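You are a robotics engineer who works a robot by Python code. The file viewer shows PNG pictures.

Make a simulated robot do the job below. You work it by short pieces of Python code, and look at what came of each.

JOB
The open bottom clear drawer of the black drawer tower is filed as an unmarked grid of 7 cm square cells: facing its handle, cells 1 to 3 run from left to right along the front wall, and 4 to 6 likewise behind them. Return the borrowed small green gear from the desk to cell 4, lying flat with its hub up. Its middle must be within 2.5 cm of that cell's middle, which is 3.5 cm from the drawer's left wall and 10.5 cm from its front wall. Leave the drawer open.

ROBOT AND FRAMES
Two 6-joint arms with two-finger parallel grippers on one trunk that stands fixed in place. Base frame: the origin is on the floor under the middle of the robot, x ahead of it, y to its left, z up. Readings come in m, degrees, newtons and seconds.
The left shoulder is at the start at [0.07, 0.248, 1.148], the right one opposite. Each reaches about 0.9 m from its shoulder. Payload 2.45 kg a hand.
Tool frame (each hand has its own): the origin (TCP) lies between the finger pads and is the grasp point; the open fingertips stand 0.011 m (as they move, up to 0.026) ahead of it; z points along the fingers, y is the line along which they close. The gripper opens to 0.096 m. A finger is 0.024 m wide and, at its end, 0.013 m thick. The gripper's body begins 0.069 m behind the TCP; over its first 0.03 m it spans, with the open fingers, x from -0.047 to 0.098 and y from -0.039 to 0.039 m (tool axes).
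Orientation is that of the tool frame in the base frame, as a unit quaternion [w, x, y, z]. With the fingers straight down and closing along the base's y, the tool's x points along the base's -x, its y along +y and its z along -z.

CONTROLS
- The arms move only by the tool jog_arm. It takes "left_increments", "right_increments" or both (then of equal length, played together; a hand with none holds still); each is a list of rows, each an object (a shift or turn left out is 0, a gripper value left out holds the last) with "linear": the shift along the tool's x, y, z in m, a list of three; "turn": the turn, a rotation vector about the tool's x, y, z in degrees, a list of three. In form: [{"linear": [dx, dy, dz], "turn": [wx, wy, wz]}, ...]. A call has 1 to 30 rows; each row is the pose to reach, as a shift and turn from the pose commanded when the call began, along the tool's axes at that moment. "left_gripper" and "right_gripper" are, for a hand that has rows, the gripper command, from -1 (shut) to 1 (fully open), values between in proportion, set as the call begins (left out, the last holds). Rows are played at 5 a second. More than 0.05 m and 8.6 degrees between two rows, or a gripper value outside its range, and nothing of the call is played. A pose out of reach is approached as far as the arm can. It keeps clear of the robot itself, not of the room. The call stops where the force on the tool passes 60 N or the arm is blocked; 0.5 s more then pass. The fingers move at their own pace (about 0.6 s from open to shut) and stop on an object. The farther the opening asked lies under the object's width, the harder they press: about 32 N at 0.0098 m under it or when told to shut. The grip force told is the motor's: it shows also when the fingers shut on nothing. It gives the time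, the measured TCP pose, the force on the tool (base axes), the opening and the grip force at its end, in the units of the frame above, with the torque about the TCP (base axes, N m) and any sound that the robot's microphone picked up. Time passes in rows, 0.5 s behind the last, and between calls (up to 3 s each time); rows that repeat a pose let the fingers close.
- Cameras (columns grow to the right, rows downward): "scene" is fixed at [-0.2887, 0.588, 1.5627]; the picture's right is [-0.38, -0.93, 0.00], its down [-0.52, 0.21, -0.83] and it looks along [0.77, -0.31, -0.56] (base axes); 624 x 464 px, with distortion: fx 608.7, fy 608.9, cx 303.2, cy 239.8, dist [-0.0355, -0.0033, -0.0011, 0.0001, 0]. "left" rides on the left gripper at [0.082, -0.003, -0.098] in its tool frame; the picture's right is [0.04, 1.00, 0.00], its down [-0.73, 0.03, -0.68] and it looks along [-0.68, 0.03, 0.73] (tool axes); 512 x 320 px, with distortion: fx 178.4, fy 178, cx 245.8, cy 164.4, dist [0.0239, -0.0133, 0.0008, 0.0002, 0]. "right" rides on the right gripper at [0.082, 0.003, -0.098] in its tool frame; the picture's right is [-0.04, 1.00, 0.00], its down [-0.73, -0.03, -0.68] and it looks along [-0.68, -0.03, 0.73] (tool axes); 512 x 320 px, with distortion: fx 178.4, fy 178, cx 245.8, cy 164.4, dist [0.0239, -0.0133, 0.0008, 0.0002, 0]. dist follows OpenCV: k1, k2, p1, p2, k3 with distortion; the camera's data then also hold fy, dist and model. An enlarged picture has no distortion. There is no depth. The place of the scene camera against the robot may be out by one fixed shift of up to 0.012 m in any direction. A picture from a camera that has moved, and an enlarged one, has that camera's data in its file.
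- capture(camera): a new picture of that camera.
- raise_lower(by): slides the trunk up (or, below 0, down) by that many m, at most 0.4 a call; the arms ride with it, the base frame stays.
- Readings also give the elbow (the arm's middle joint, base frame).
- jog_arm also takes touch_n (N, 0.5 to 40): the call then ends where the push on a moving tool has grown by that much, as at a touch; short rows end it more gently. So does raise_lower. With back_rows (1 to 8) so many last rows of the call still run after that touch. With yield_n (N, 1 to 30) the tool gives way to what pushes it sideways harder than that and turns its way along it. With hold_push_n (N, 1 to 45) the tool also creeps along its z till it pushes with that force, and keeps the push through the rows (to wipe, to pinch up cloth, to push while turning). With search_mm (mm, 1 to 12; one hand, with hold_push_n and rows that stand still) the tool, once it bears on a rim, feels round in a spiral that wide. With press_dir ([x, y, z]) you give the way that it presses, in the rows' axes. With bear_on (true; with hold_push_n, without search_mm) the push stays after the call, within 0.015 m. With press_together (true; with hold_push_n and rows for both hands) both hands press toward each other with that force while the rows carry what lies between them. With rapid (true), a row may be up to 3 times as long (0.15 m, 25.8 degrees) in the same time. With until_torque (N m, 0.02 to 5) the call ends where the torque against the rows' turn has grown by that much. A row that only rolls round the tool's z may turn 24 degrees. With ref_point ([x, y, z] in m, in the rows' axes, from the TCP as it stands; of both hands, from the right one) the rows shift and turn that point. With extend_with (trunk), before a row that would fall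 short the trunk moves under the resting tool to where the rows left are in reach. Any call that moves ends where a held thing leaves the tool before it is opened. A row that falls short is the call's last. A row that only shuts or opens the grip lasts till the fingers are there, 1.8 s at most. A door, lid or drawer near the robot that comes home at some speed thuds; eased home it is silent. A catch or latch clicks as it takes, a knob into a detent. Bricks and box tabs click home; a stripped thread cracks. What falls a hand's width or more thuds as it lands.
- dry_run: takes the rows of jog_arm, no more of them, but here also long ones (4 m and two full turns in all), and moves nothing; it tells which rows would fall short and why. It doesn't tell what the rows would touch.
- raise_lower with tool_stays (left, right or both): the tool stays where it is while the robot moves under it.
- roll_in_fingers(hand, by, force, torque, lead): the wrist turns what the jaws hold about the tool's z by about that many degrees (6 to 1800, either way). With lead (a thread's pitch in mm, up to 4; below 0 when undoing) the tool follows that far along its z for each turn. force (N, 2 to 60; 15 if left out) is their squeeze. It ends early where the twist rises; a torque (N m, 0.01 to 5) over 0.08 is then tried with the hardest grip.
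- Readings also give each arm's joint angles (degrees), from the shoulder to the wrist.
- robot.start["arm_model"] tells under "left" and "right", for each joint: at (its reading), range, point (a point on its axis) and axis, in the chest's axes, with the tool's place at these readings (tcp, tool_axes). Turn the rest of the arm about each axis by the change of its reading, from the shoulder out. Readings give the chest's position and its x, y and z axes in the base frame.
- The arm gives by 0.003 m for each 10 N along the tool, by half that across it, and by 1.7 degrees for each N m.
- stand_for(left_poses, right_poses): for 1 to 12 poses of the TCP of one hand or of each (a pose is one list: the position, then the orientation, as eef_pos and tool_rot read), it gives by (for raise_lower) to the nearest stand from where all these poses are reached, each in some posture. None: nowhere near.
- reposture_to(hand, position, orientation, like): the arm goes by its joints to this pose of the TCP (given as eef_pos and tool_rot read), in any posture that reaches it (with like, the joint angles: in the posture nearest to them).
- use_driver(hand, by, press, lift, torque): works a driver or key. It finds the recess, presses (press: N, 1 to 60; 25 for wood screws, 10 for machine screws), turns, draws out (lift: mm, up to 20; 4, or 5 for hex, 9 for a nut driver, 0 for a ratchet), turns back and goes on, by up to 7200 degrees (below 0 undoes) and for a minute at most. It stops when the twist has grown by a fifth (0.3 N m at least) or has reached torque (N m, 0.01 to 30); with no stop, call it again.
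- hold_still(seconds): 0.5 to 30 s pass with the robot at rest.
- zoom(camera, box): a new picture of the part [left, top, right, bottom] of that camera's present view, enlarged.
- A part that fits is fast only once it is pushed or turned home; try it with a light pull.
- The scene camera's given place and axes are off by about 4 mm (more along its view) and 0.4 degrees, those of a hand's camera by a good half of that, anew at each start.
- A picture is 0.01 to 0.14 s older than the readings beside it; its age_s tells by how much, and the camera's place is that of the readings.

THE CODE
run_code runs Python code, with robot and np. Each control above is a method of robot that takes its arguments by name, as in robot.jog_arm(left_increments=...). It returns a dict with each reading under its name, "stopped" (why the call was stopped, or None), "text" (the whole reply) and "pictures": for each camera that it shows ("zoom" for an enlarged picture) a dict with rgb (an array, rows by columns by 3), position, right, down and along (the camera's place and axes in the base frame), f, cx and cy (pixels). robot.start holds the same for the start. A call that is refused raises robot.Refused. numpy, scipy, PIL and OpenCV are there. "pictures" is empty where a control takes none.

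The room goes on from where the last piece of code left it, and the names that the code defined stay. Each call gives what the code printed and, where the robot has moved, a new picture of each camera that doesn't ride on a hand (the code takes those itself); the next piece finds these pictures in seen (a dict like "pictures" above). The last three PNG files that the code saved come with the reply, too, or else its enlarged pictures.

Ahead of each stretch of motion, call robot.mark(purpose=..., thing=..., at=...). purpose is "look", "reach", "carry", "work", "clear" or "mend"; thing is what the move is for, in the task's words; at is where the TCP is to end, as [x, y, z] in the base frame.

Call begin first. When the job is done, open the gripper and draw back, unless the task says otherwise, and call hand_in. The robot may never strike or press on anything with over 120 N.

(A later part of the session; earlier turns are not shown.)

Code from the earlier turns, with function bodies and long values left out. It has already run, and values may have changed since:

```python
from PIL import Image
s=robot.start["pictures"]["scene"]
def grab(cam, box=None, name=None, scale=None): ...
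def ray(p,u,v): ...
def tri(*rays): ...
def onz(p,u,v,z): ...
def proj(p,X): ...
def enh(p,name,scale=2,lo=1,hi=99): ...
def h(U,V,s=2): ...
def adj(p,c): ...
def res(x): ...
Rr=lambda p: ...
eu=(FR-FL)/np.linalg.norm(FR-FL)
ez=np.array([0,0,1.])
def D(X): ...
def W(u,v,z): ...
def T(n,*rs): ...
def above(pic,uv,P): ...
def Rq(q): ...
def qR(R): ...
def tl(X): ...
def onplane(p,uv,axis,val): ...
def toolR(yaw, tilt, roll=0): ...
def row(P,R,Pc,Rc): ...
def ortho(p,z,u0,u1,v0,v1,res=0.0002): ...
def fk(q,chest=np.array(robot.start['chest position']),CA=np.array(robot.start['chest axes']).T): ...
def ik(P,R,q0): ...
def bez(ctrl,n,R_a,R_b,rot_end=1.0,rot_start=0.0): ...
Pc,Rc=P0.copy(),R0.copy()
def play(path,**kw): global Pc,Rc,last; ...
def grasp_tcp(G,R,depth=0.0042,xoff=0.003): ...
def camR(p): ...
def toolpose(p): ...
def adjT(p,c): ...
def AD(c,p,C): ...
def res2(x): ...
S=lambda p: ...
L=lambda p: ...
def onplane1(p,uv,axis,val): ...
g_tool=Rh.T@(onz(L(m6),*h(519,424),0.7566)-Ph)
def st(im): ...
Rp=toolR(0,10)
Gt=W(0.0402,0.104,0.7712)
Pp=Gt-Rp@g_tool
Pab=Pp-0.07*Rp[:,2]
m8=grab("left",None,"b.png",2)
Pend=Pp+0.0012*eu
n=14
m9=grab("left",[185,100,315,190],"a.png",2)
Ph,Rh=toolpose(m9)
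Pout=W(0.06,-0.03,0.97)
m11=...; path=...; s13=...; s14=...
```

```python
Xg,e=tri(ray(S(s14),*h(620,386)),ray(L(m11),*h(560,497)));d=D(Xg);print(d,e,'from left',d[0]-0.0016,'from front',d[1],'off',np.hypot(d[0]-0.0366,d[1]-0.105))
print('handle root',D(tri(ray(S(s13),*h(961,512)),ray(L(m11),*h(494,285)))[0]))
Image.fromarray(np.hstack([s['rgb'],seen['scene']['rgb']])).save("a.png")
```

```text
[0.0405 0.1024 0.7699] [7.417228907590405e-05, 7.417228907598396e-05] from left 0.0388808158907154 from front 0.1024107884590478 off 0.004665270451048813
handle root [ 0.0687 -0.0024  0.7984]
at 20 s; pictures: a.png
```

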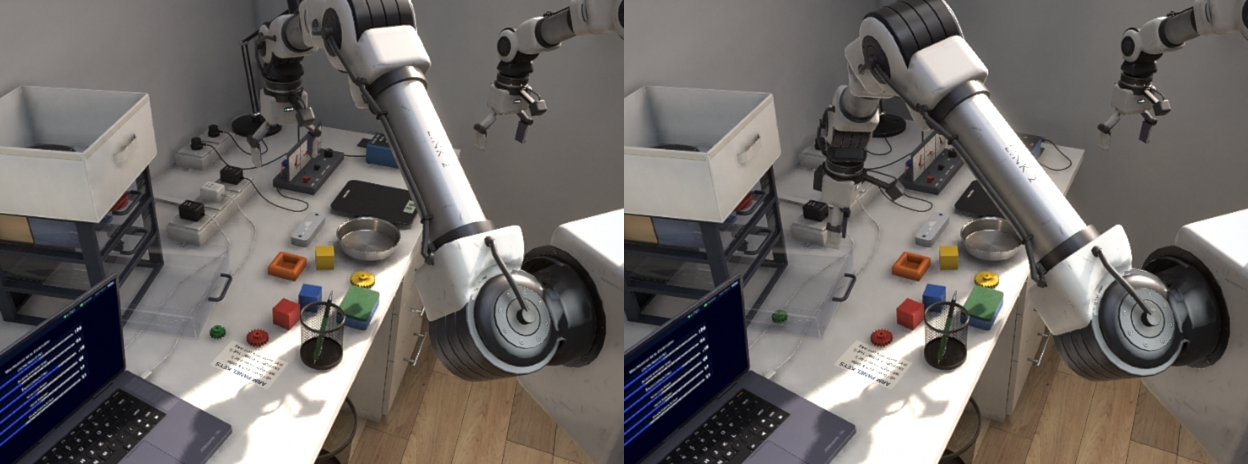

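```python
Pf=W(0.068,-0.075,0.99)
robot.mark(purpose="clear",thing="small green gear",at=Pf.tolist())
play(bez([Pc,Pf],5,Rc,Rc),left_gripper=1.0)
```

```text
time: 21.4
left_eef_pos: [0.6102, 0.364, 0.9895]
left_tool_rot: [0.076, -0.477, 0.875, 0.042]
left_ft_force: [0.3, 0.4, -0.7]
left_wrist_torque: [-0.04, 0.0, 0.01]
left_finger_gap: 0.0961
left_finger_force: 0.1
left_joint angles: [136.7, 12.2, 0.0, 91.7, -25.7, -40.3, 67.5]
left_elbow: [0.3457, 0.3277, 1.3948]
right_eef_pos: [0.68, -0.2489, 1.0096]
right_tool_rot: [-0.001, 0.0, 1.0, 0.0]
right_ft_force: [-0.5, 0.2, 0.9]
right_wrist_torque: [-0.01, -0.02, -0.05]
right_finger_gap: 0.0961
right_finger_force: 0.0
right_joint angles: [126.8, 0.0, 0.0, 66.8, 0.0, -59.9, 0.0]
right_elbow: [0.3901, -0.2471, 1.3519]
left joints allow a turn about the tool's z of: [240.0, -100.0]
trunk travel left (down, up): [-0.633, 0.207]
chest position: [0.0059, -0.0005, 1.1475]
chest axes: [[1.0, 0.0, -0.0047], [0.0, 1.0, -0.0005], [0.0047, 0.0005, 1.0]]
D [ 0.0654 -0.076   0.9895] err [-0.0027  0.0006 -0.0005] [ 0.0546 -0.1002 -0.0048]
at 21 s; pictures: scene
```

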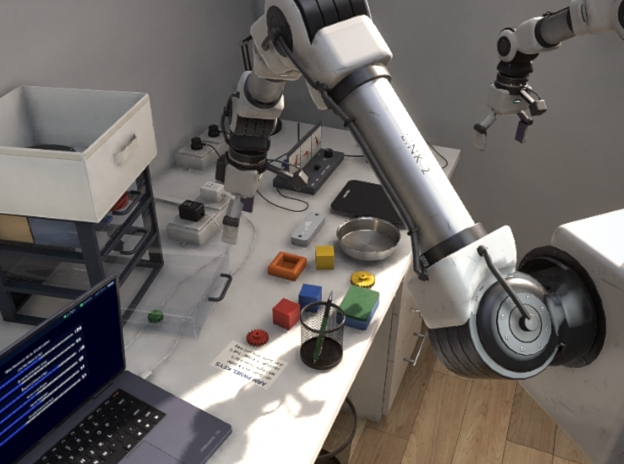

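Request:
hand_in()

```text
Handed in.
```

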